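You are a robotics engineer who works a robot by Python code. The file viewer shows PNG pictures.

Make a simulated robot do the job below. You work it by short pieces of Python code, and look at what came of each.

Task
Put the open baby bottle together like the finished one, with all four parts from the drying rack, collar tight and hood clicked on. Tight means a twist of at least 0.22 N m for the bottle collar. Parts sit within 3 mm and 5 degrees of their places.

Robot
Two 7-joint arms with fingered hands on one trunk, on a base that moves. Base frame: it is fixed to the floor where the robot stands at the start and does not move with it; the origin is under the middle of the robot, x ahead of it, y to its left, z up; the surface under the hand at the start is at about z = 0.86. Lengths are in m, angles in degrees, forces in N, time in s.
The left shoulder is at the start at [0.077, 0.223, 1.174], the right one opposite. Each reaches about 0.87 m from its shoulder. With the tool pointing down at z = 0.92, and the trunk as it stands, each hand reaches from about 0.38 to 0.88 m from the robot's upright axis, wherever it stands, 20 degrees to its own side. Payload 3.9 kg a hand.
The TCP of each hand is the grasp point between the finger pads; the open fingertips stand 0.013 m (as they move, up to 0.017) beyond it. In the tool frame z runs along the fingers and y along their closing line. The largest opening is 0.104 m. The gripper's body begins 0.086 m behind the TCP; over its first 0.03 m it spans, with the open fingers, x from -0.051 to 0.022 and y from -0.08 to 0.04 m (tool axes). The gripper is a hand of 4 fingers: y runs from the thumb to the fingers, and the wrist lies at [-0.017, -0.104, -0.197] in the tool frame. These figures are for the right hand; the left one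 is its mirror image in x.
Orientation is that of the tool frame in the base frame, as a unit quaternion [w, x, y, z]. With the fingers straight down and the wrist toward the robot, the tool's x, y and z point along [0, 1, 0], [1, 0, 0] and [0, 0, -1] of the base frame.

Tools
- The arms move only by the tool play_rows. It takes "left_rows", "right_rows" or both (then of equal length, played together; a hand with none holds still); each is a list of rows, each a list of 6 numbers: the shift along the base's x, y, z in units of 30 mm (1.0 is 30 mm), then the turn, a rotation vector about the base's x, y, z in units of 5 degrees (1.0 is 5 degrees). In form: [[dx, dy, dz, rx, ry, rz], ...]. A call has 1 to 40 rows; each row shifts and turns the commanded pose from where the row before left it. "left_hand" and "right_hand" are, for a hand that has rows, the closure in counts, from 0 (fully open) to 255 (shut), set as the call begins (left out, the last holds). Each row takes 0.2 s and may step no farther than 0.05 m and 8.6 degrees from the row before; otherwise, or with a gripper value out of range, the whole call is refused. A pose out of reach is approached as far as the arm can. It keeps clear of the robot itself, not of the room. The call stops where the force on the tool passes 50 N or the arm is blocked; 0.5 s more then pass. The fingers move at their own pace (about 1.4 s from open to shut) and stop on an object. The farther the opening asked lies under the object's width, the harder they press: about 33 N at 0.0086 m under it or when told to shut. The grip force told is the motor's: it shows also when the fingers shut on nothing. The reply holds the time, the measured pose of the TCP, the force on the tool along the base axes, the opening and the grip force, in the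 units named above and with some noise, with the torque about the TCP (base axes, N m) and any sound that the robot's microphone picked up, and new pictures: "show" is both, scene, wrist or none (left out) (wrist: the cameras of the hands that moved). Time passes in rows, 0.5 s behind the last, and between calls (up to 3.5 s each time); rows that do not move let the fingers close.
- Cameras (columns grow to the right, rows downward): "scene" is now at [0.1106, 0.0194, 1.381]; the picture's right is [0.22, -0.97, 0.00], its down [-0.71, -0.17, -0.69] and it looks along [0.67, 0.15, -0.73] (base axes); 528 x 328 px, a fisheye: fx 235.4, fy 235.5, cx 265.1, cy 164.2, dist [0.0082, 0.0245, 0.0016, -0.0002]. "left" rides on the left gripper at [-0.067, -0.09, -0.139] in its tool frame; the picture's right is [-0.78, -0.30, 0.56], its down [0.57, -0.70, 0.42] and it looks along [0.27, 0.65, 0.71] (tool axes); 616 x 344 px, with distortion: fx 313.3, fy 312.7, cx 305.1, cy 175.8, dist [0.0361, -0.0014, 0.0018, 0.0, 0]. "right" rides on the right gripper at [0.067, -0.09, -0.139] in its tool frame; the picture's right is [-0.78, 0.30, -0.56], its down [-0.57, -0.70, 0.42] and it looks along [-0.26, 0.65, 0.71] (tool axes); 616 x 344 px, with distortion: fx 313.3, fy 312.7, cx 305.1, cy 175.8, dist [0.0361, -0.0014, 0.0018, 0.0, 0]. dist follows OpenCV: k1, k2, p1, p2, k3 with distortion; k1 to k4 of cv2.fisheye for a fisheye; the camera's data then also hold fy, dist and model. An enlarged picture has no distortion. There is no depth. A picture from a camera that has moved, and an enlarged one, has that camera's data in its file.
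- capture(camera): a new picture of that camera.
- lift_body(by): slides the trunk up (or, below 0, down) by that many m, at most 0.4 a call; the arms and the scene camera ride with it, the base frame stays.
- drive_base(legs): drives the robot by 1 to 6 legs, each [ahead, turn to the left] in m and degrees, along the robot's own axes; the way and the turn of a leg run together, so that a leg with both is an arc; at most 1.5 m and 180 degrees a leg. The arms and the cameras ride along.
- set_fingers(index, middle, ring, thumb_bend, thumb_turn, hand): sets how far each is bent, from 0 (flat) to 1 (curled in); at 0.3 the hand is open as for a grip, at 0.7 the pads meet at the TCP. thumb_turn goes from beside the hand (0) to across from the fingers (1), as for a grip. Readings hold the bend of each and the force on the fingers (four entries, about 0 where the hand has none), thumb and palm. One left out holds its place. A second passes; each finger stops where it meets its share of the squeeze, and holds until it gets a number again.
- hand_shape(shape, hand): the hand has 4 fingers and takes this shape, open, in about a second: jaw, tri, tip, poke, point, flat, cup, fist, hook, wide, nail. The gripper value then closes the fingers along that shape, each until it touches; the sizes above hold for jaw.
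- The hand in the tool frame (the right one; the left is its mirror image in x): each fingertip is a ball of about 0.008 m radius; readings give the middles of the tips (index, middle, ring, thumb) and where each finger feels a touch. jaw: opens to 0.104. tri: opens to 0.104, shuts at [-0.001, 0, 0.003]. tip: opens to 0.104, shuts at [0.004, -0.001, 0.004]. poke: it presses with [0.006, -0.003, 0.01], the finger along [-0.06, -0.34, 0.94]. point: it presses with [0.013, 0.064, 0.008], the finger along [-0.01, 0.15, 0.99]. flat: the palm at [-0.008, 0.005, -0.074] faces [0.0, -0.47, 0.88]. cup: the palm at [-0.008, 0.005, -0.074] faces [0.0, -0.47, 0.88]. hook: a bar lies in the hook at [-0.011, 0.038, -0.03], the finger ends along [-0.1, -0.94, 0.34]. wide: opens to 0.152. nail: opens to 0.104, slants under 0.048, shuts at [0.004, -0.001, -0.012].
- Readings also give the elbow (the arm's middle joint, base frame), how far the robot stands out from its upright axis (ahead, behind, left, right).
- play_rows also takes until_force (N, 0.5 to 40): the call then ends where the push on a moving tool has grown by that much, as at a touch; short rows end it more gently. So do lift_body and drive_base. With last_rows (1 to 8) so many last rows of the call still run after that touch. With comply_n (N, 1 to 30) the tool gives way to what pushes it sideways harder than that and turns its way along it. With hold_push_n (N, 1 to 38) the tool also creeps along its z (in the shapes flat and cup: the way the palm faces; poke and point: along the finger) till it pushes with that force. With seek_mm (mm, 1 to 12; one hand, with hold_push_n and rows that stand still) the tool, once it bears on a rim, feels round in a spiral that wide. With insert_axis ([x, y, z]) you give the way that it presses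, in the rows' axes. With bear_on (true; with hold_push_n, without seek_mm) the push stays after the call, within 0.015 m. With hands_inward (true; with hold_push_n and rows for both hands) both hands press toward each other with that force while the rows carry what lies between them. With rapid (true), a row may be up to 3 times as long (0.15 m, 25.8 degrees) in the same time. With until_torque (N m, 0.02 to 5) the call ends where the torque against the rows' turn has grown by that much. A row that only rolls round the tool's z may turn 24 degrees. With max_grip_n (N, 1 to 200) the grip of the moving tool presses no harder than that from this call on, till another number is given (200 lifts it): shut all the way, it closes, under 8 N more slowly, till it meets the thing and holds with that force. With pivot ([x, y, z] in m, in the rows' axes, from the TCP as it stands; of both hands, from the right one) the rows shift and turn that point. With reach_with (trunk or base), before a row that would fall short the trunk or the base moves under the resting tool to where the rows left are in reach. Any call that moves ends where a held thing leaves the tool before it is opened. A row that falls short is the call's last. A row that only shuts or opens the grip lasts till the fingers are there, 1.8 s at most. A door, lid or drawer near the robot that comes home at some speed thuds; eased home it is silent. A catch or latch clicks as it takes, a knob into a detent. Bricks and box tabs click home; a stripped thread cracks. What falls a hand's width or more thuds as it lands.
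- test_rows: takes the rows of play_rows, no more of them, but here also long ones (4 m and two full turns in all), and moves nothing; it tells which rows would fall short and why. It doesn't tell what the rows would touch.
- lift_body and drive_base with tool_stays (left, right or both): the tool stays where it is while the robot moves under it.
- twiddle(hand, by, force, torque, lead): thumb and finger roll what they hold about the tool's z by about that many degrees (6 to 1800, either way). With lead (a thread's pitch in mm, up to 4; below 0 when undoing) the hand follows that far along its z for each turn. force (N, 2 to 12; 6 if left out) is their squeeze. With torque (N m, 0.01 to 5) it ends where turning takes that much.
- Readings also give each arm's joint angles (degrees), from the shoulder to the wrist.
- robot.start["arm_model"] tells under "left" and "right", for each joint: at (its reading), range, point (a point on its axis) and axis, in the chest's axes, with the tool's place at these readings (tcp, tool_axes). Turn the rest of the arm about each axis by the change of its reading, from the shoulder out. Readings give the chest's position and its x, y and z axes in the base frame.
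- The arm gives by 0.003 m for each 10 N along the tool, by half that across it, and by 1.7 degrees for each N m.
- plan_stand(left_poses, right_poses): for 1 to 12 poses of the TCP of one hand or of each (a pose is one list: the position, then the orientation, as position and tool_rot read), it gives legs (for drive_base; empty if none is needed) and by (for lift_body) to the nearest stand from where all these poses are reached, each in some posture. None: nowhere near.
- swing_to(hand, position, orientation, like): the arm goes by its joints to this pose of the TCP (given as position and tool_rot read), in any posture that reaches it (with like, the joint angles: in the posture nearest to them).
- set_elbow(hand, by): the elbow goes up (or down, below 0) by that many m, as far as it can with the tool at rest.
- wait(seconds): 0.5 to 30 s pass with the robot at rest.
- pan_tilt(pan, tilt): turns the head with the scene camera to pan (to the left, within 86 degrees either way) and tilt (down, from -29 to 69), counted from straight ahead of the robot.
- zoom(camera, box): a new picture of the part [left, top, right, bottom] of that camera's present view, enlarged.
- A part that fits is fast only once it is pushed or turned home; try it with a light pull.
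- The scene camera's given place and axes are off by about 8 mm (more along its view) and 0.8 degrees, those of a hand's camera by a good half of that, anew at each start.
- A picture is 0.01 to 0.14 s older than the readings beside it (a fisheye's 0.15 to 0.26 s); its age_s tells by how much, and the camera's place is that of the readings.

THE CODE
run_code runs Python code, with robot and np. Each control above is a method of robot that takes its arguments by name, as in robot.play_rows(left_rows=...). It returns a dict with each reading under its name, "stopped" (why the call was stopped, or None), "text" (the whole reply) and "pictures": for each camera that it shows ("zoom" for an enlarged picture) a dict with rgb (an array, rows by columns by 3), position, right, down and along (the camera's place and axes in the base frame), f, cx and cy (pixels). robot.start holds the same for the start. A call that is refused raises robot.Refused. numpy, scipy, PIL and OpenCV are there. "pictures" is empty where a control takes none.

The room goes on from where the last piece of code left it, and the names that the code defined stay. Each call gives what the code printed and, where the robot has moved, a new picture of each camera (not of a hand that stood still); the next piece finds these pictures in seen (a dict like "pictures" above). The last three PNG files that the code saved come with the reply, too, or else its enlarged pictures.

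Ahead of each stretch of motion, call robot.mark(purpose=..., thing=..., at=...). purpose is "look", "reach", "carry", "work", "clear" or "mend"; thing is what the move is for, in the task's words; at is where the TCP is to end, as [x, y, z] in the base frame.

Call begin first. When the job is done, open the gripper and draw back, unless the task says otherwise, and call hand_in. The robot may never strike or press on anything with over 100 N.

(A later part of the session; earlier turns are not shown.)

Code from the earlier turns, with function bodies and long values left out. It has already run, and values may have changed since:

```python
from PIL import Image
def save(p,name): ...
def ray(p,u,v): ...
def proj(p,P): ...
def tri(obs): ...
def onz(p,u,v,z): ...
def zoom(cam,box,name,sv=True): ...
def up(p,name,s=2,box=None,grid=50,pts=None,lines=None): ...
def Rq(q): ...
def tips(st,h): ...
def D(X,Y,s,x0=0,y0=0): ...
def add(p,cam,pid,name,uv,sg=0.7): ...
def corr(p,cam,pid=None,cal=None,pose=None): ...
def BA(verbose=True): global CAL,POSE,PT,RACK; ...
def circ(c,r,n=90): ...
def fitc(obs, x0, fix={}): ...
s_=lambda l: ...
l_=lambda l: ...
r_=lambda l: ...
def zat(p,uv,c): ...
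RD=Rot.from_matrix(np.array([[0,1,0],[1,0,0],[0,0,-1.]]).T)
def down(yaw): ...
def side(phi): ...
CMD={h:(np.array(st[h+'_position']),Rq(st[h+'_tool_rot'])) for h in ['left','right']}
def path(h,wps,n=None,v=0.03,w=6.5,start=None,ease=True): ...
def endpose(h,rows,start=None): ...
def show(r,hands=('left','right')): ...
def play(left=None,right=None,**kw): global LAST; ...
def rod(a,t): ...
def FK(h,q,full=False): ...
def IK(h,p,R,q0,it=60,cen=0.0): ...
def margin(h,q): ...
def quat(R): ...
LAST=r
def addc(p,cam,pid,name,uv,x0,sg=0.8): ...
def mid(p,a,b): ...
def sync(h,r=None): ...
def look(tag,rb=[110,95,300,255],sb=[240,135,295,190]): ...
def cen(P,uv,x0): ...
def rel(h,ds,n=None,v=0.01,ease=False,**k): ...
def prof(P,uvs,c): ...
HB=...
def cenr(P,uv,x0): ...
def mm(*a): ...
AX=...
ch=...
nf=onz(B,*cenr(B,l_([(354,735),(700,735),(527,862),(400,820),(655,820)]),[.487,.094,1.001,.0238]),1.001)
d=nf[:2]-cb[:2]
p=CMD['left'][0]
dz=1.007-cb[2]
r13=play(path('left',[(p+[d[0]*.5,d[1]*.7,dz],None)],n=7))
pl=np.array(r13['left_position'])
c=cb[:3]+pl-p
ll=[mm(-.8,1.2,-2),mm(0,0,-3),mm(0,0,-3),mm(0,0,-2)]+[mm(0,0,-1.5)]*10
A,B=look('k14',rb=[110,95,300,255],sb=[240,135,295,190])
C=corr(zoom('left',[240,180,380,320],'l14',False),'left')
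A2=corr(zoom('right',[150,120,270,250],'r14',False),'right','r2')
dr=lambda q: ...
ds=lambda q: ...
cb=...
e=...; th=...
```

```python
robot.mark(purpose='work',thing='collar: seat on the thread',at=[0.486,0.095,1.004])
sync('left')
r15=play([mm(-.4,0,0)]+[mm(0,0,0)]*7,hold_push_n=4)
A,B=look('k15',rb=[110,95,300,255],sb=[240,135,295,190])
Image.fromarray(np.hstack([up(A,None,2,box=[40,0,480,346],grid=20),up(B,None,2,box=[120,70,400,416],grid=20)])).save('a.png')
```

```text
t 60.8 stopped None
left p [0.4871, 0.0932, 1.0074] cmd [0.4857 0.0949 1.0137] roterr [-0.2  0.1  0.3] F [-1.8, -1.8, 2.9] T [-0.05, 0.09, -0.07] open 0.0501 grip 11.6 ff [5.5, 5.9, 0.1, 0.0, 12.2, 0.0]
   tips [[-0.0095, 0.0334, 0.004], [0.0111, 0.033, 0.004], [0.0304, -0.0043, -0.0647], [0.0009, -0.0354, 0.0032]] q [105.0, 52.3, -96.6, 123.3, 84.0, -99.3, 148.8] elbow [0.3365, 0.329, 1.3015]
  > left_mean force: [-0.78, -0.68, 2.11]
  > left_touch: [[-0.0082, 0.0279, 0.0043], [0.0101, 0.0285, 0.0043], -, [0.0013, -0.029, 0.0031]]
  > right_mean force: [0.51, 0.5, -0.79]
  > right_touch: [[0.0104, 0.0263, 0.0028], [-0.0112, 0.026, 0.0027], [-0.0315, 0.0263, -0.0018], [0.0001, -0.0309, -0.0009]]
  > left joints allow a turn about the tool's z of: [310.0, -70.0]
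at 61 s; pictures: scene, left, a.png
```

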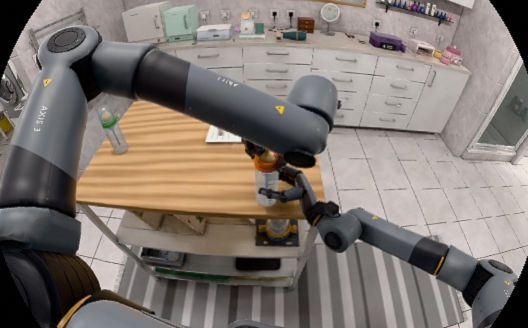

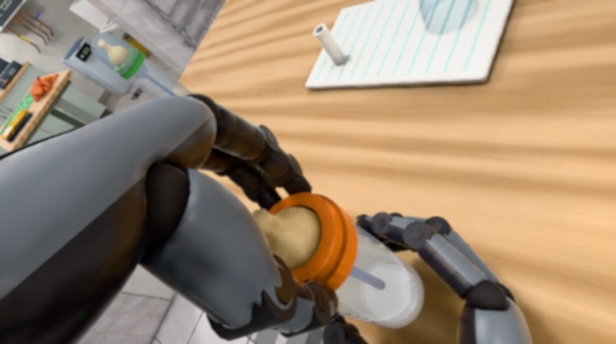

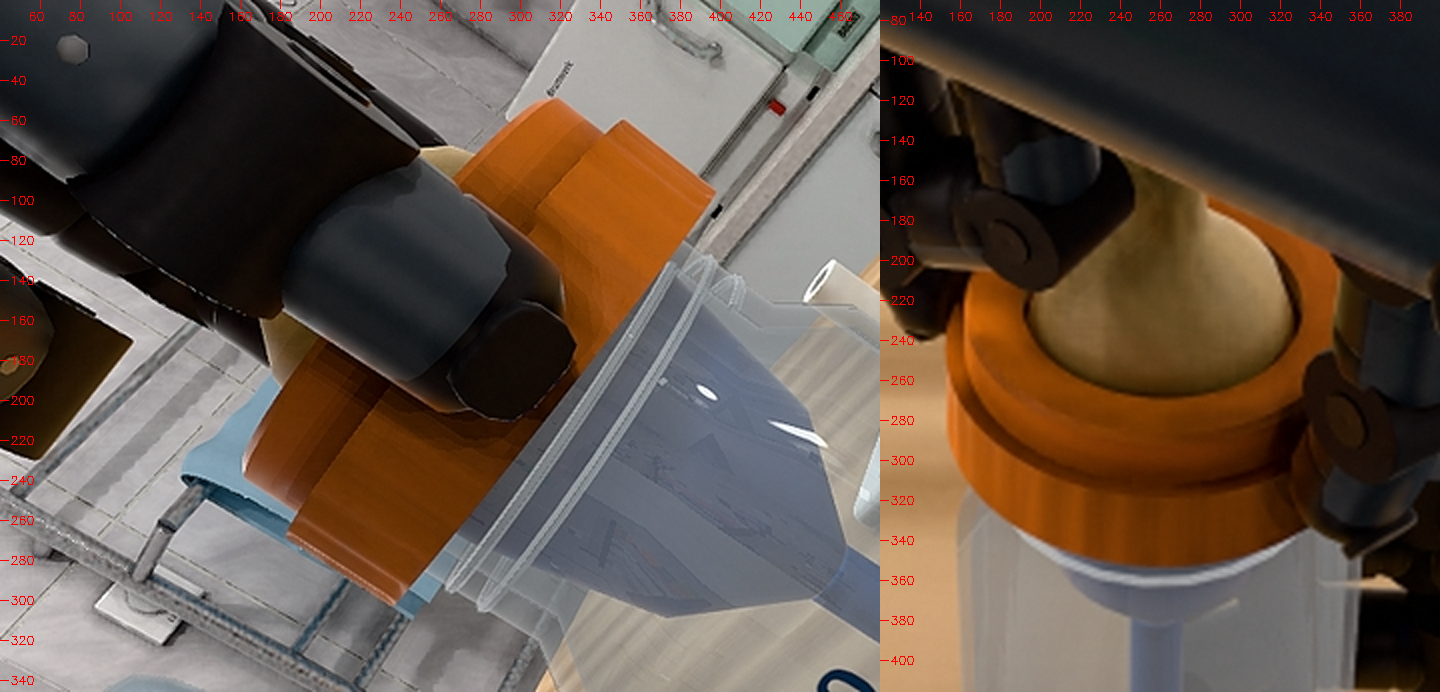

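```python
robot.mark(purpose='work',thing='collar: screw on',at=[0.486,0.094,0.998])
sync('left')
ll=[mm(-.7,-.4,0),mm(-.4,-.2,0),mm(0,0,0),mm(0,0,0,0,0,-5),mm(0,0,0,0,0,-10)]+[mm(0,0,0,0,0,-15)]*7
r16=play(ll,hold_push_n=4,until_torque=0.2)
def side_view(tag):
    global A,B
    A,B=look(tag,rb=[110,95,300,255],sb=[240,135,295,190])
    Image.fromarray(np.hstack([up(A,None,2,box=[40,0,480,346],grid=20),up(B,None,2,box=[120,70,400,416],grid=20)])).save('a.png')
side_view('k16')
```

```text
t 63.7 stopped None
left p [0.4854, 0.0907, 1.0043] cmd [0.486  0.0926 1.0074] roterr [ 0.3 -0.3  0. ] F [-2.8, -0.1, 3.2] T [0.0, 0.05, 0.04] open 0.0501 grip 12.2 ff [5.9, 5.5, 0.0, 0.1, 12.7, 0.1]
   tips [[-0.0095, 0.0334, 0.004], [0.0111, 0.033, 0.004], [0.0304, -0.0043, -0.0647], [0.0004, -0.0348, 0.0037]] q [97.9, 80.7, -97.0, 129.7, 95.9, -36.2, 7.3] elbow [0.2441, 0.444, 1.2864]
  > left_touch: [[-0.0076, 0.0281, 0.0043], [0.0092, 0.0284, 0.0043], -, [0.0001, -0.0295, 0.0032]]
  > right_touch: [[0.0103, 0.0257, 0.0028], [-0.0105, 0.0266, 0.003], [-0.0323, 0.0263, -0.0014], [0.0005, -0.0309, 0.0002]]
  > left joints allow a turn about the tool's z of: [190.0, -190.0]
at 64 s; pictures: scene, left, a.png
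```

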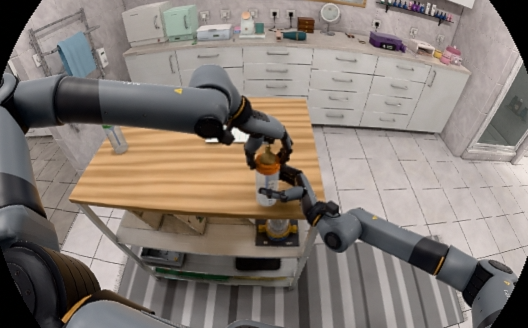

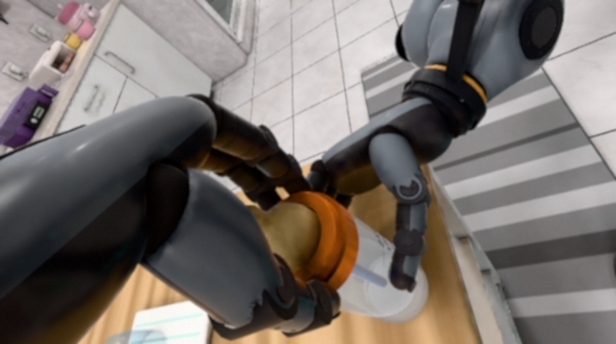

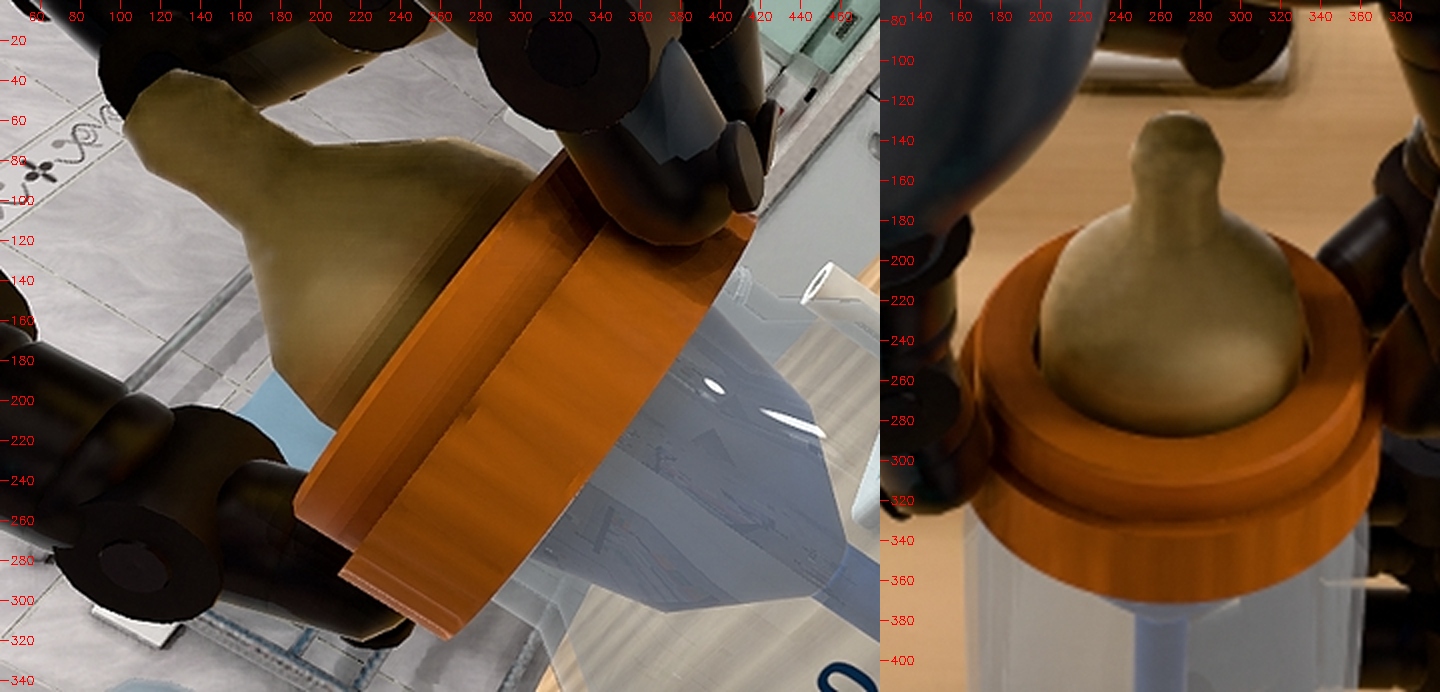

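```python
def colz(P,a,b): 
    return zat(P,mid(P,D(*a,2,40,0),D(*b,2,40,0)),[.486,.094])
print(colz(A,(450,640),(757,213)))
sync('left')
ll=[mm(-.4,.4,0,0,0,-8),mm(-.4,.3,0,0,0,-13)]+[mm(0,0,0,0,0,-15)]*6+[mm(0,0,0,0,0,-9)]
print(robot.test_rows(left_rows=ll)['text'])
r17=play(ll,hold_push_n=4,until_torque=0.2)
side_view('k17')
```

```text
(np.float64(0.9867542531747993), np.float64(0.0007505467537081941))
every row is in reach
left fingertips at the last pose, as now bent (base frame): [[0.452, 0.104, 0.998], [0.452, 0.083, 0.998], [0.488, 0.064, 1.066], [0.52, 0.094, 0.999]]
t 66.0 stopped None
left p [0.4834, 0.0925, 1.0003] cmd [0.4846 0.0914 1.0043] roterr [0.2 0.4 0.2] F [-1.2, -1.1, 1.9] T [-0.02, 0.14, 0.06] open 0.0498 grip 11.6 ff [5.8, 6.5, 0.0, 0.0, 11.2, 0.1]
   tips [[-0.0095, 0.0334, 0.004], [0.0111, 0.033, 0.004], [0.0304, -0.0043, -0.0647], [0.0013, -0.0355, 0.0026]] q [85.7, 45.0, -72.5, 86.1, 127.9, -109.1, -115.6] elbow [0.3564, 0.3277, 1.2135]
  > left_touch: [[-0.0083, 0.0282, 0.0036], [0.0085, 0.0283, 0.004], -, [0.001, -0.0291, 0.0012]]
  > right_touch: [[0.0096, 0.0263, 0.0031], [-0.0108, 0.0263, 0.0035], [-0.0325, 0.0256, -0.0002], [-0.0001, -0.0304, -0.0006]]
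  > left joints allow a turn about the tool's z of: [70.0, -260.0]
at 66 s; pictures: scene, left, a.png
```

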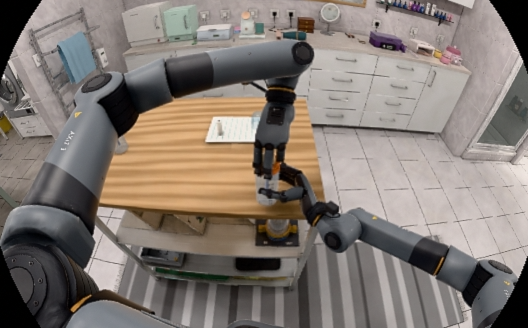

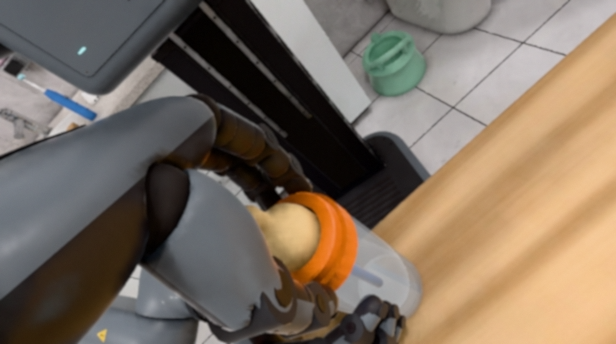

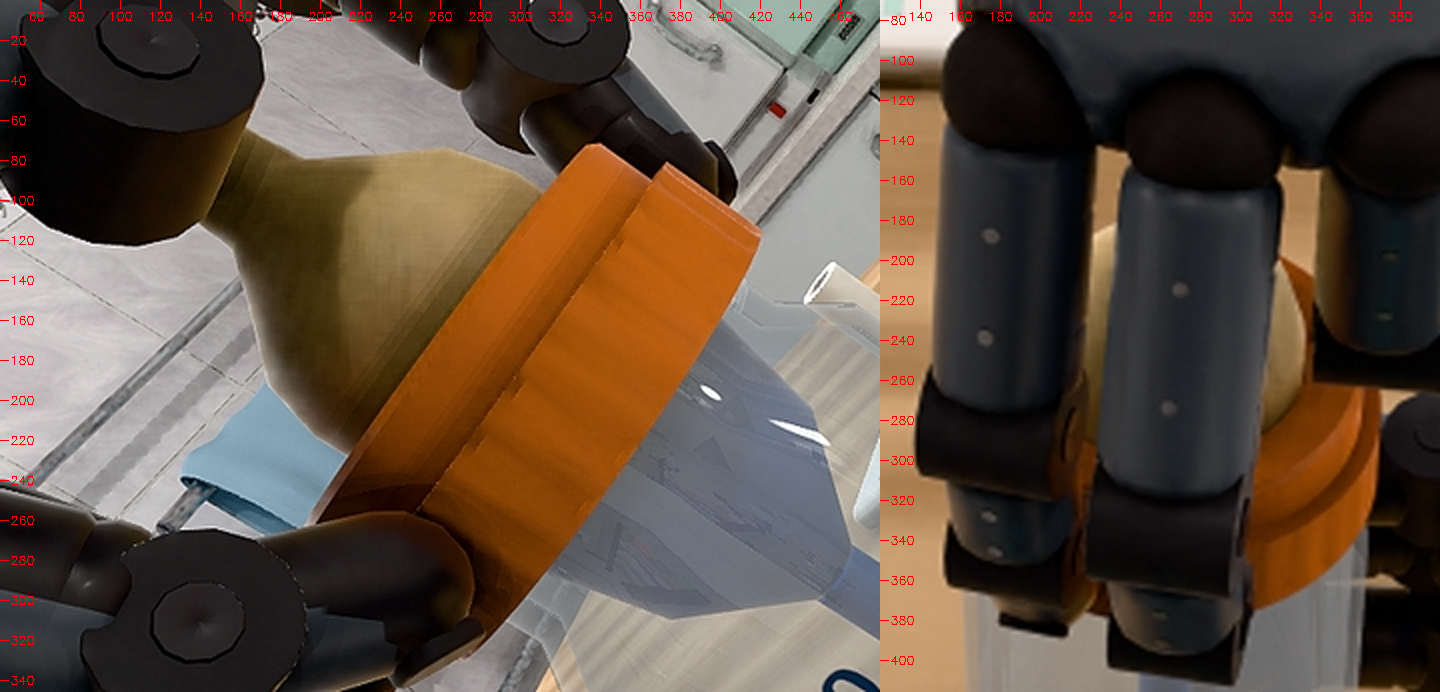

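```python
sync('left');print(np.degrees((CMD['left'][1]*RD.inv()).as_rotvec()))
ll=[mm(0,0,0)]*3+[mm(0,0,0,0,0,10)]+[mm(0,0,0,0,0,22)]*8+[mm(0,0,0,0,0,16),mm(0,0,0,0,0,8)]
print(robot.test_rows(left_rows=ll)['text'])
r18=play(ll,left_hand=70)
side_view('k18')
```

```text
[   0.127    -0.3811 -179.7566]
every row is in reach
left fingertips at the last pose, as now bent (base frame): [[0.518, 0.102, 0.996], [0.508, 0.12, 0.996], [0.466, 0.118, 1.064], [0.454, 0.077, 0.999]]
t 70.5 stopped None
left p [0.484, 0.0924, 0.9997] cmd [0.4834 0.0925 1.0003] roterr [-0.3 -0.2 -0.1] F [-0.2, -0.2, -0.3] T [0.02, 0.0, 0.01] open 0.0738 grip 0.1 ff [0.0, 0.0, 0.1, 0.0, 0.0, 0.1]
   tips [[-0.0112, 0.0451, 0.0038], [0.0109, 0.0451, 0.004], [0.0298, -0.0071, -0.0541], [0.0001, -0.0469, 0.0026]] q [91.8, 62.3, -89.1, 133.8, 61.8, -92.6, 122.5] elbow [0.3105, 0.3922, 1.2534]
  > right_touch: [[0.0094, 0.0263, 0.0031], [-0.0114, 0.0253, 0.0019], [-0.0319, 0.026, -0.001], [0.0001, -0.031, -0.0005]]
  > left joints allow a turn about the tool's z of: [280.0, -50.0]
at 70 s; pictures: scene, left, a.png
```

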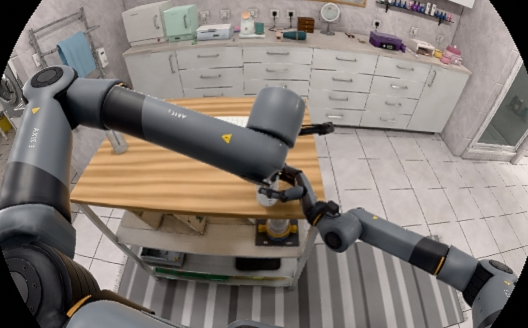

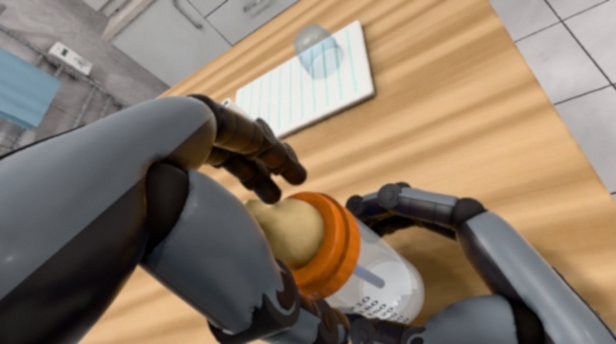

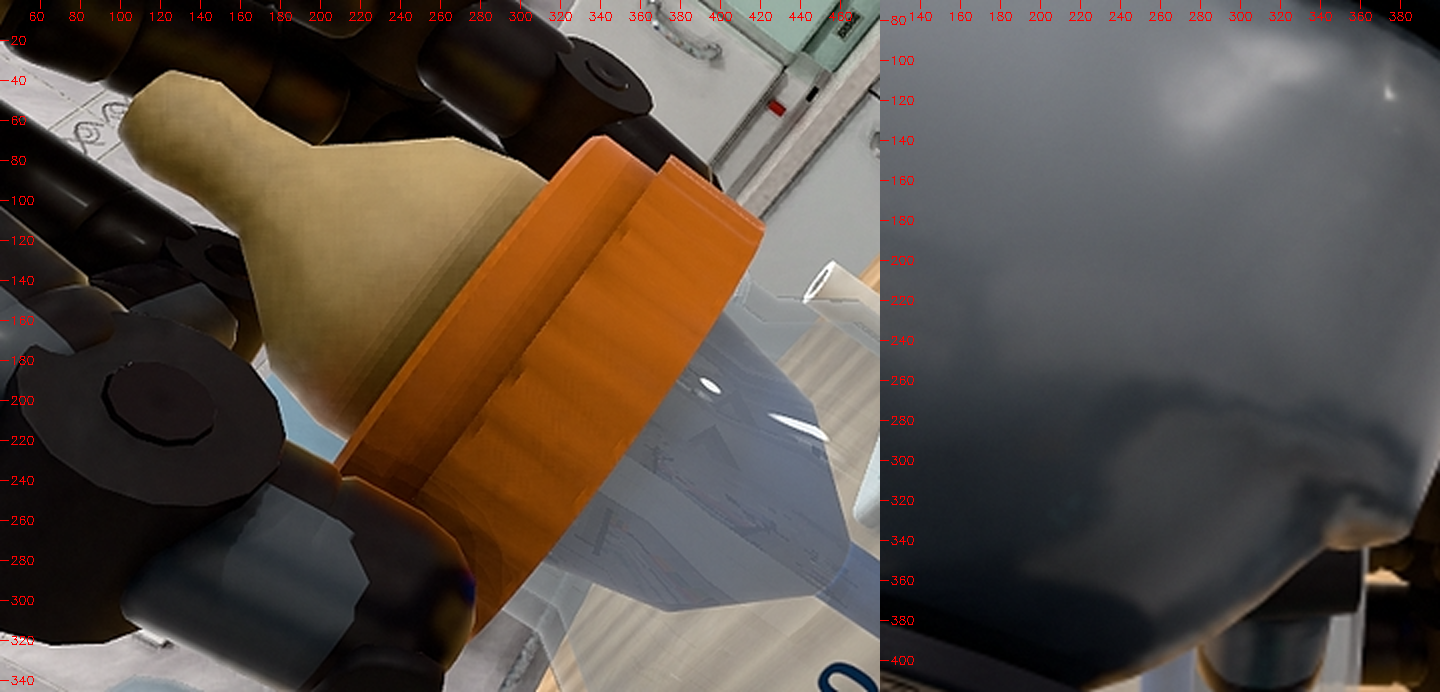

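```python
sync('left')
r=play([mm(.6,0,-1),mm(0,0,-.5),mm(0,0,0),mm(0,0,0)],left_hand=255,max_grip_n=18)
sync('left')
ll=[mm(0,0,0,0,0,-6)]+[mm(0,0,0,0,0,-10)]*20
r19=play(ll,hold_push_n=3,until_torque=0.14)
print('yaw',np.degrees((CMD['left'][1]*RD.inv()).as_rotvec()),'right T',r19['right_wrist_torque'],r19['right_contact_force'])
side_view('k19')
```

```text
t 71.8 stopped None
left p [0.4863, 0.0928, 1.0003] cmd [0.4846 0.0924 0.9982] roterr [ 0.2  0.  -0.3] F [0.0, 0.1, 0.1] T [0.0, 0.05, -0.01] open 0.0541 grip 15.4 ff [0.0, 0.8, 0.1, 0.0, 0.7, 0.1]
   tips [[-0.0104, 0.0342, 0.004], [0.011, 0.0311, 0.0036], [0.0298, -0.0071, -0.0541], [0.0001, -0.0409, 0.0029]] q [91.6, 62.2, -89.3, 133.6, 61.4, -92.4, 122.2] elbow [0.3178, 0.3903, 1.2496]
  > left_mean force: [-0.05, 0.33, 0.32]
  > left_touch: [-, [0.0091, 0.0244, 0.0041], -, [0.0005, -0.0323, 0.0027]]
  > right_mean force: [0.25, -0.11, -0.67]
  > right_touch: [[0.0098, 0.0267, 0.0035], [-0.0107, 0.0258, 0.003], [-0.0317, 0.0258, -0.0006], [-0.0001, -0.0308, -0.0002]]
  > left joints allow a turn about the tool's z of: [280.0, -50.0]
t 76.5 stopped None
left p [0.4845, 0.0929, 0.9969] cmd [0.4863 0.0928 1.0003] roterr [-0.4  0.1  0. ] F [-3.8, -1.6, 2.2] T [-0.04, 0.2, 0.03] open 0.0484 grip 18.0 ff [9.2, 11.1, 0.0, 0.0, 16.5, 0.0]
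   tips [[-0.0094, 0.0323, 0.0045], [0.011, 0.0311, 0.0036], [0.0301, -0.0048, -0.0642], [0.0018, -0.0359, 0.0021]] q [81.6, 44.9, -67.4, 86.4, 125.8, -109.8, -111.2] elbow [0.3581, 0.3315, 1.1942]
  > left_touch: [[-0.0079, 0.0279, 0.0043], [0.0092, 0.0252, 0.0035], -, [0.0002, -0.0299, 0.0029]]
  > right_touch: [[0.01, 0.0253, 0.0029], [-0.0112, 0.0267, 0.0036], [-0.032, 0.0263, -0.0019], [0.0003, -0.0307, 0.0001]]
  > left joints allow a turn about the tool's z of: [70.0, -260.0]
yaw [  -0.1245   -0.6227 -176.1104] right T [-0.03, 0.0, -0.03] [2.7, 2.3, -1.4]
at 76 s; pictures: scene, left, a.png
```

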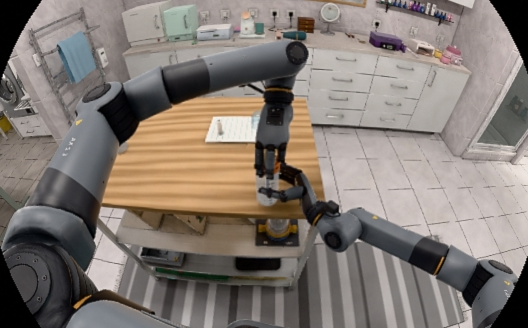

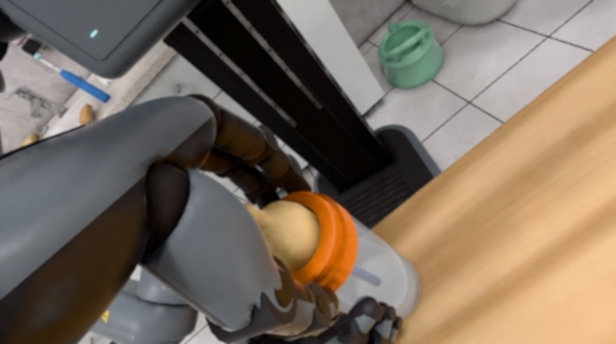

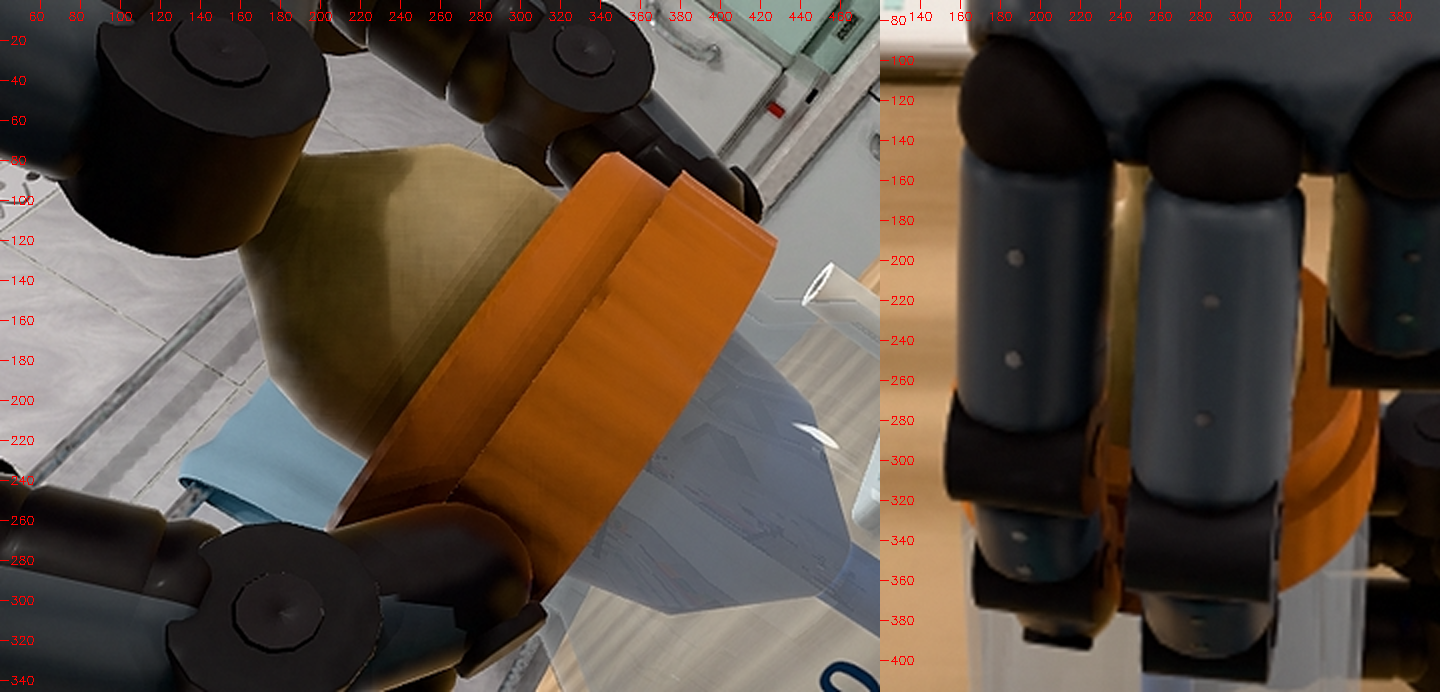

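```python
sync('left')
ll=[mm(-.5,-.2,0,0,0,-4),mm(-.5,-.2,0,0,0,-6)]+[mm(0,0,0,0,0,-6)]*7
print(robot.test_rows(left_rows=ll)['text'])
r20=play(ll,hold_push_n=3,until_torque=0.14)
def yaw(h='left'): 
    y=Rq(LAST[h+'_tool_rot']).as_matrix()[:,1];return np.degrees(np.arctan2(y[1],y[0]))
print('yaw',yaw(),'right T',r20['right_wrist_torque'],r20['right_contact_force'])
side_view('k20')
```

```text
every row is in reach
left fingertips at the last pose, as now bent (base frame): [[0.47, 0.124, 0.992], [0.455, 0.109, 0.992], [0.465, 0.07, 1.06], [0.507, 0.066, 0.993]]
t 78.8 stopped None
left p [0.4822, 0.0928, 0.9949] cmd [0.4835 0.0925 0.9969] roterr [ 0.2 -0.6 -0.1] F [-1.0, 0.0, 1.0] T [0.05, 0.07, 0.04] open 0.0484 grip 18.7 ff [8.8, 10.3, 0.0, 0.0, 17.5, 0.0]
   tips [[-0.0094, 0.0323, 0.0045], [0.011, 0.0311, 0.0036], [0.0301, -0.0048, -0.0642], [0.0018, -0.0359, 0.0021]] q [93.0, 40.5, -82.0, 94.0, 114.9, -116.8, -154.4] elbow [0.3671, 0.294, 1.2359]
  > left_touch: [[-0.0067, 0.0276, 0.0043], [0.0107, 0.0261, 0.0038], -, [0.0012, -0.0299, 0.0026]]
  > right_touch: [[0.0101, 0.0252, 0.0036], [-0.0106, 0.025, 0.0029], [-0.0318, 0.026, -0.001], [-0.0004, -0.0313, -0.0012]]
  > left joints allow a turn about the tool's z of: [20.0, -360.0]
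yaw 131.8361245138605 right T [0.03, -0.04, -0.09] [0.6, 0.6, -1.4]
at 79 s; pictures: scene, left, a.png
```

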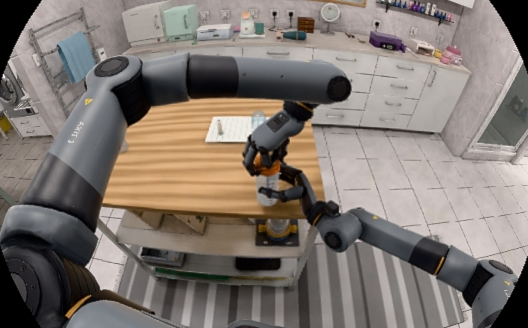

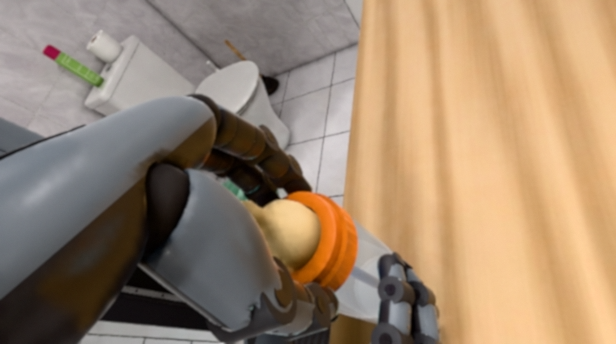

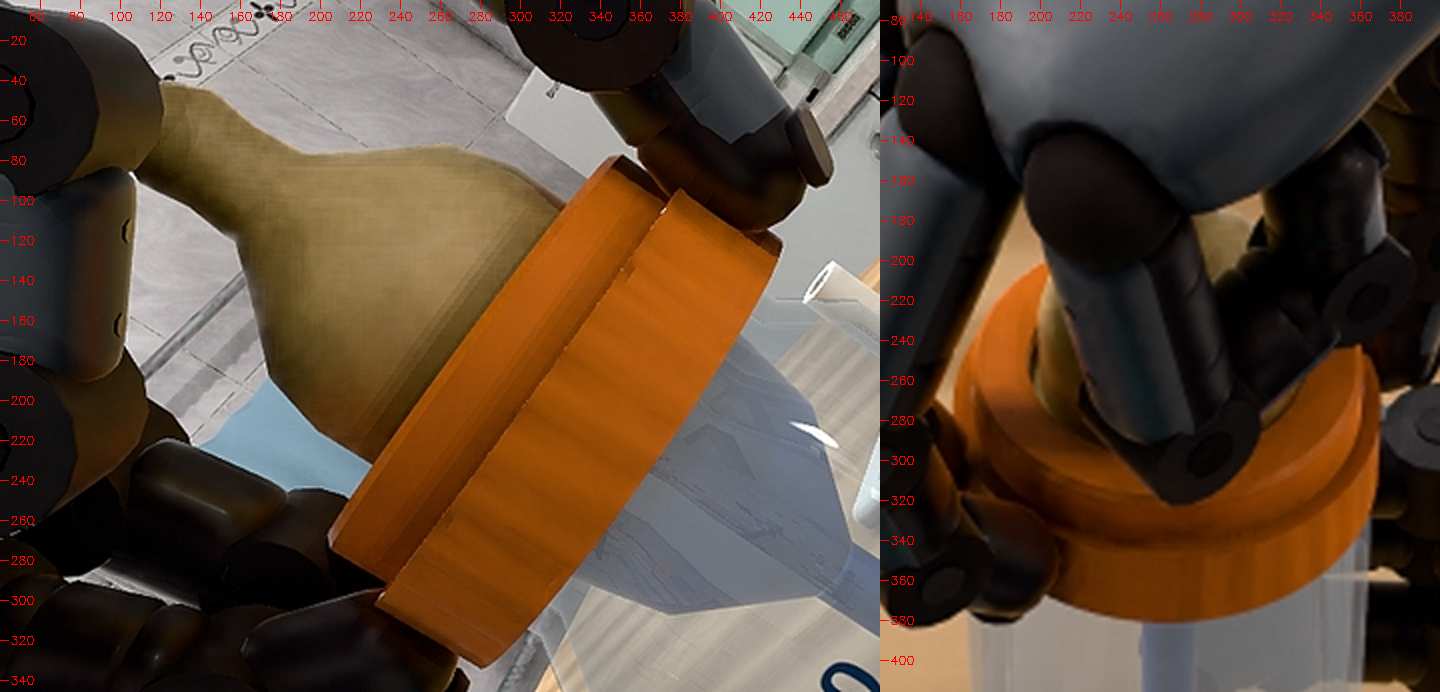

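```python
print(colz(A,(484,668),(781,243)))
sync('left')
ll=[mm(0,0,0)]*3+[mm(.3,0,.3,0,0,10)]+[mm(.1,0,0,0,0,22)]*8+[mm(0,0,0,0,0,16),mm(0,0,0,0,0,8)]
t=robot.test_rows(left_rows=ll)['text'];print(t);assert 'every row' in t
r=play(ll,left_hand=75)
r=play([mm(0,0,0)]*5,left_hand=255,max_grip_n=18)
sync('left')
ll=[mm(0,0,0,0,0,-4)]+[mm(0,0,0,0,0,-6)]*24
r21=play(ll,hold_push_n=3,until_torque=0.14)
print('yaw',yaw(),'right T',r21['right_wrist_torque'],r21['right_contact_force'])
side_view('k21')
```

```text
(np.float64(0.9820704081025822), np.float64(0.0008154746620822302))
every row is in reach
left fingertips at the last pose, as now bent (base frame): [[0.512, 0.074, 0.991], [0.518, 0.095, 0.991], [0.49, 0.123, 1.06], [0.451, 0.106, 0.993]]
t 84.0 stopped None
left p [0.4835, 0.0935, 0.9957] cmd [0.4833 0.0928 0.9952] roterr [ 0.2 -0.   0.2] F [0.1, -0.3, 0.7] T [0.0, 0.02, 0.0] open 0.0724 grip 0.1 ff [0.1, 0.0, 0.0, 0.0, 0.0, 0.0]
   tips [[-0.011, 0.0441, 0.0036], [0.0113, 0.0436, 0.0048], [0.0297, -0.007, -0.0537], [0.0002, -0.0461, 0.0027]] q [106.1, 77.5, -111.6, 138.1, 53.6, -48.6, 80.9] elbow [0.2515, 0.432, 1.3037]
  > right_touch: [[0.01, 0.0262, 0.0032], [-0.0103, 0.0247, 0.003], [-0.0314, 0.0263, -0.0007], [-0.0004, -0.0308, -0.0006]]
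  > left joints allow a turn about the tool's z of: [40.0, -150.0]
t 86.1 stopped None
left p [0.4836, 0.0934, 0.9956] cmd [0.4833 0.0928 0.9952] roterr [ 0.2 -0.   0.2] F [0.4, -0.2, 0.9] T [-0.01, 0.0, -0.01] open 0.0495 grip 17.8 ff [9.0, 8.6, 0.0, 0.0, 17.1, 0.0]
   tips [[-0.0105, 0.032, 0.0039], [0.0113, 0.0324, 0.004], [0.0302, -0.0075, -0.0614], [0.0018, -0.0349, 0.003]] q [106.1, 77.5, -111.6, 138.1, 53.6, -48.6, 80.8] elbow [0.2545, 0.4307, 1.3044]
  > left_mean force: [0.22, -0.06, -0.08]
  > left_touch: [[-0.0081, 0.0271, 0.0044], [0.0097, 0.0267, 0.0037], -, [-0.0016, -0.0303, 0.0028]]
  > right_mean force: [-0.16, 0.26, -0.45]
  > right_touch: [[0.0097, 0.026, 0.0031], [-0.0108, 0.0244, 0.0032], [-0.0321, 0.0261, -0.0008], [-0.0001, -0.0317, -0.0003]]
  > left joints allow a turn about the tool's z of: [40.0, -150.0]
t 89.3 stopped stopped in row 14 (left hand): the torque grew by the amount asked; the commanded pose is now the measured one
left p [0.4841, 0.0911, 0.9943] cmd [0.4836 0.0934 0.9956] roterr [-0.2 -0.1 77.9] F [0.1, -0.6, 3.6] T [-0.03, -0.03, -0.05] open 0.0489 grip 18.4 ff [8.9, 10.0, 0.0, 0.0, 18.0, 0.0]
   tips [[-0.0105, 0.032, 0.0039], [0.0105, 0.0308, 0.0037], [0.0302, -0.0055, -0.0642], [-0.0005, -0.0348, 0.0033]] q [96.5, 74.2, -93.0, 116.0, 128.8, -46.1, -42.8] elbow [0.2713, 0.4268, 1.2801]
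  > left_touch: [[-0.0086, 0.0266, 0.0036], [0.0102, 0.0258, 0.0043], -, [-0.001, -0.0295, 0.0028]]
  > right_touch: [[0.0107, 0.0247, 0.0019], [-0.011, 0.0248, 0.0025], [-0.0314, 0.0248, -0.0011], [0.0004, -0.0303, -0.001]]
  > left joints allow a turn about the tool's z of: [160.0, -210.0]
  > stopped in row 14 (left hand): the torque grew by the amount asked; the commanded pose is now the measured one
yaw -88.05190798377795 right T [-0.01, 0.0, -0.01] [0.0, 1.2, -1.4]
at 89 s; pictures: scene, left, a.png
```

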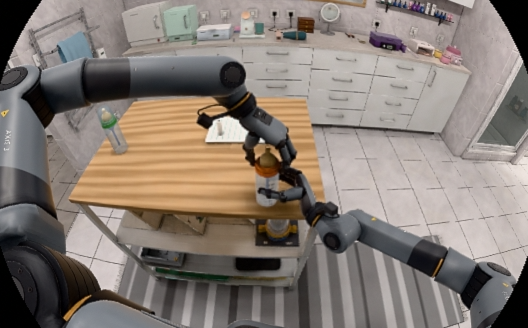

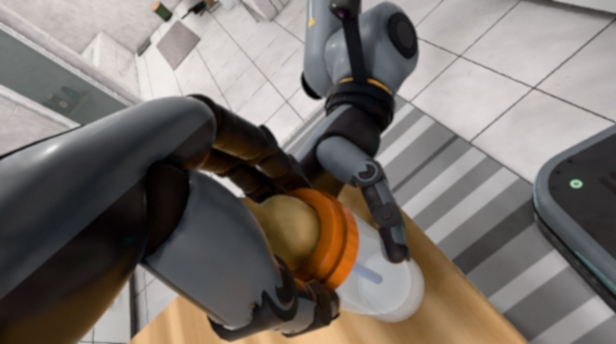

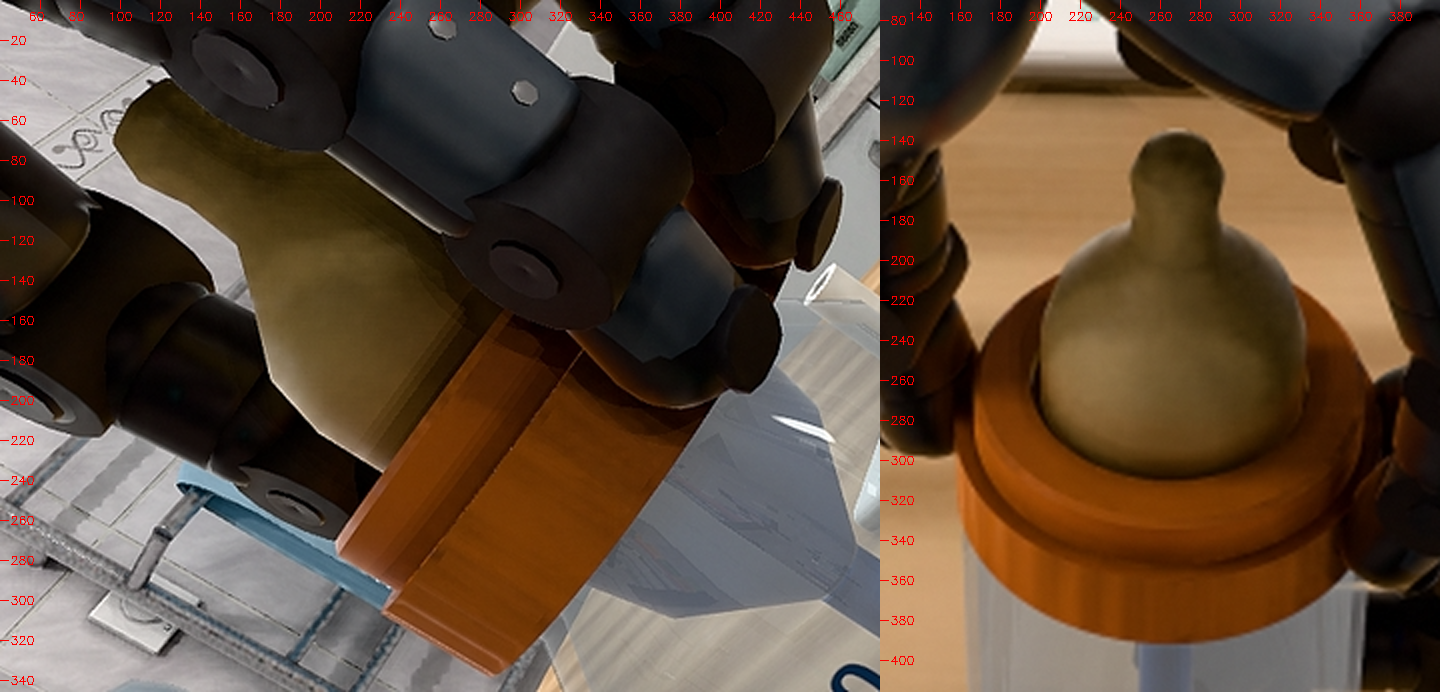

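```python
robot.mark(purpose='work',thing='collar: tighten',at=[0.484,0.092,0.994])
sync('left')
r22=play([mm(0,0,0,0,0,-2)]*5+[mm(0,0,0)]*2,until_torque=0.40)
print('yaw',yaw(),'right T',r22['right_wrist_torque'],r22['right_contact_force'])
b=zoom('scene',[240,150,300,210],'k22',False);up(b,'a',1.5,grid=0)
```

```text
t 91.4 stopped stopped in row 6 (left hand): the torque grew by the amount asked; the commanded pose is now the measured one
left p [0.4844, 0.0909, 0.9941] cmd [0.4841 0.0911 0.9943] roterr [-0.2 -0.3  1.5] F [1.7, -2.5, 2.1] T [-0.06, 0.0, 0.37] open 0.0482 grip 18.1 ff [9.8, 10.7, 0.0, 0.0, 17.5, 0.0]
   tips [[-0.0105, 0.032, 0.0039], [0.0105, 0.0308, 0.0037], [0.0292, -0.0038, -0.0635], [-0.0005, -0.0348, 0.0033]] q [93.8, 72.1, -89.3, 112.1, 132.5, -52.3, -52.7] elbow [0.2828, 0.4218, 1.2717]
  > left_touch: [[-0.0088, 0.027, 0.0042], [0.0107, 0.0267, 0.0038], -, [-0.0012, -0.0299, 0.0035]]
  > right_touch: [[0.0098, 0.0259, 0.0032], [-0.0114, 0.0255, 0.003], [-0.032, 0.0253, -0.0013], [-0.0002, -0.0316, -0.0033]]
  > left joints allow a turn about the tool's z of: [150.0, -220.0]
  > stopped in row 6 (left hand): the torque grew by the amount asked; the commanded pose is now the measured one
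yaw -96.53811887801466 right T [-0.02, -0.05, -0.37] [-1.4, 0.3, -0.3]
at 91 s; pictures: scene, left, a.png
```

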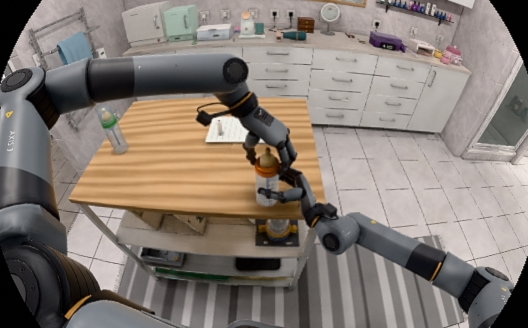

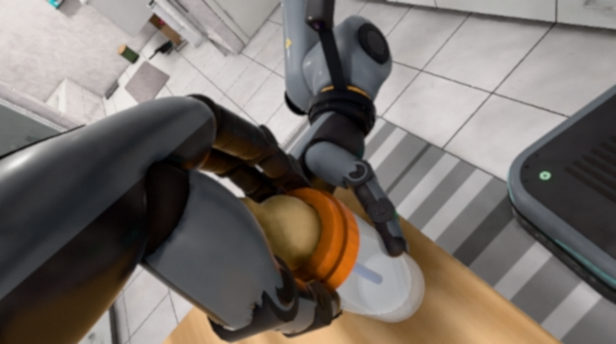

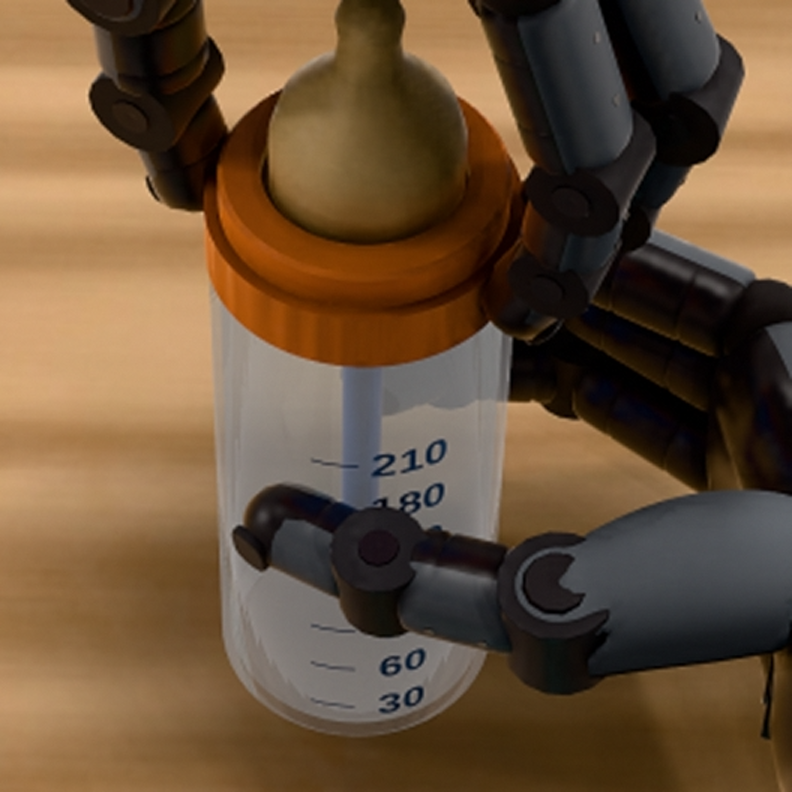

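```python
robot.mark(purpose='clear',thing='collar',at=[0.485,0.092,1.07])
r=play([mm(0,0,0)]*4,left_hand=62)
print('right T',r['right_wrist_torque'])
robot.mark(purpose='reach',thing='hood',at=[0.7842,0.1882,0.897])
sync('left');p=CMD['left'][0]
ll=path('left',[(p+[0,0,0.055],down(-80)),(p+[0.03,0.01,0.085],down(-62)),([0.72,0.168,1.02],down(-12)),([0.783,0.188,0.965],down(0)),([0.783,0.188,0.908],None)],v=0.026)
t=robot.test_rows(left_rows=ll)['text'];print(len(ll),t)
if 'every row' in t and r['left_opening']>0.07: r23=play(ll)
```

```text
t 94.4 stopped None
left p [0.4843, 0.0918, 0.9941] cmd [0.4844 0.0909 0.9941] roterr [ 0.1  0.1 -0.6] F [0.2, 0.2, -0.3] T [0.01, 0.01, 0.03] open 0.0779 grip 0.2 ff [0.0, 0.0, 0.0, 0.0, 0.1, 0.0]
   tips [[-0.0111, 0.0477, 0.0038], [0.0102, 0.0469, 0.0043], [0.0305, -0.007, -0.0548], [-0.0002, -0.0476, 0.0028]] q [93.8, 71.9, -89.1, 111.8, 132.7, -52.9, -53.3] elbow [0.2797, 0.4245, 1.2711]
  > left_mean force: [0.1, -0.34, 0.15]
  > right_mean force: [-0.18, 0.04, -0.61]
  > right_touch: [[0.0099, 0.0257, 0.0029], [-0.0115, 0.0257, 0.0028], [-0.0316, 0.0248, -0.0012], [0.0005, -0.0308, -0.0009]]
  > left joints allow a turn about the tool's z of: [150.0, -220.0]
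right T [-0.01, 0.01, -0.03]
25 every row is in reach
left fingertips at the last pose, as now bent (base frame): [[0.83, 0.177, 0.904], [0.83, 0.199, 0.904], [0.776, 0.218, 0.963], [0.735, 0.188, 0.905]]
t 99.9 stopped None
left p [0.7839, 0.1878, 0.9086] cmd [0.783 0.188 0.908] roterr [-0.2 -0.2 -0. ] F [-0.2, 0.1, 0.8] T [-0.01, 0.02, 0.02] open 0.0779 grip 0.0 ff [0.0, 0.0, 0.1, 0.1, 0.0, 0.1]
   tips [[-0.0111, 0.0477, 0.0038], [0.0102, 0.0469, 0.0043], [0.0305, -0.007, -0.0548], [-0.0002, -0.0476, 0.0028]] q [89.5, 36.5, -110.7, 55.0, 88.8, -34.5, 47.7] elbow [0.3724, 0.2857, 1.2005]
  > right_touch: [[0.0101, 0.0246, 0.0035], [-0.0113, 0.0251, 0.0032], [-0.0321, 0.0247, -0.001], [0.0003, -0.0307, 0.0005]]
  > left joints allow a turn about the tool's z of: [40.0, -50.0]
at 100 s; pictures: scene, left
```

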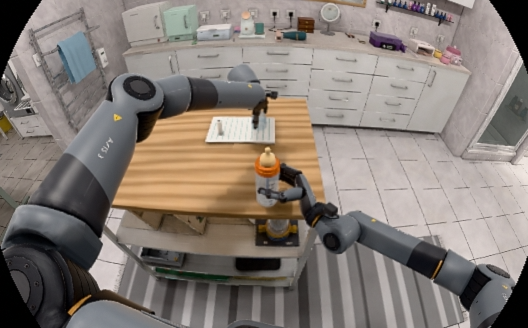

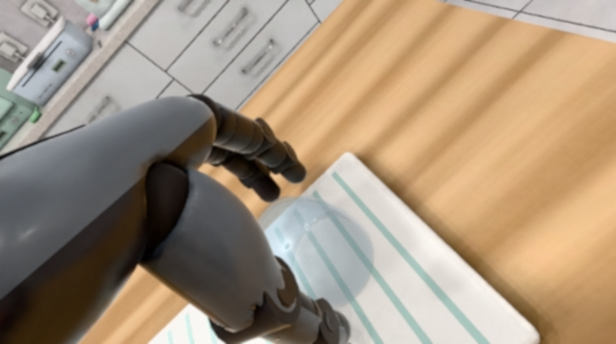

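```python
A,B=look('k23',rb=[110,50,390,255],sb=[235,135,300,200])
C=corr(zoom('left',[240,160,400,330],'l23',False),'left')
hl=lambda P:[proj(P,circ([HB[0],HB[1],.872+z],r)) for z,r in [(0,.0295),(.04,.0255)]]
up(C,'a',2,grid=20,pts=proj(C,tips(r23,'left')),lines=hl(C))
c0=np.array([.4865,.0937,0])
cl=lambda P:[proj(P,circ(c0+[0,0,z],r)) for z,r in [(.981,.030),(.9955,.030),(1.0025,.0265)]]
up(A,'b',2,grid=20,lines=cl(A)+hl(A),pts=proj(A,tips(r23,'left')))
up(B,'c',2,grid=20,lines=cl(B))
```

```text
at 100 s; pictures: a.png, b.png, c.png
```

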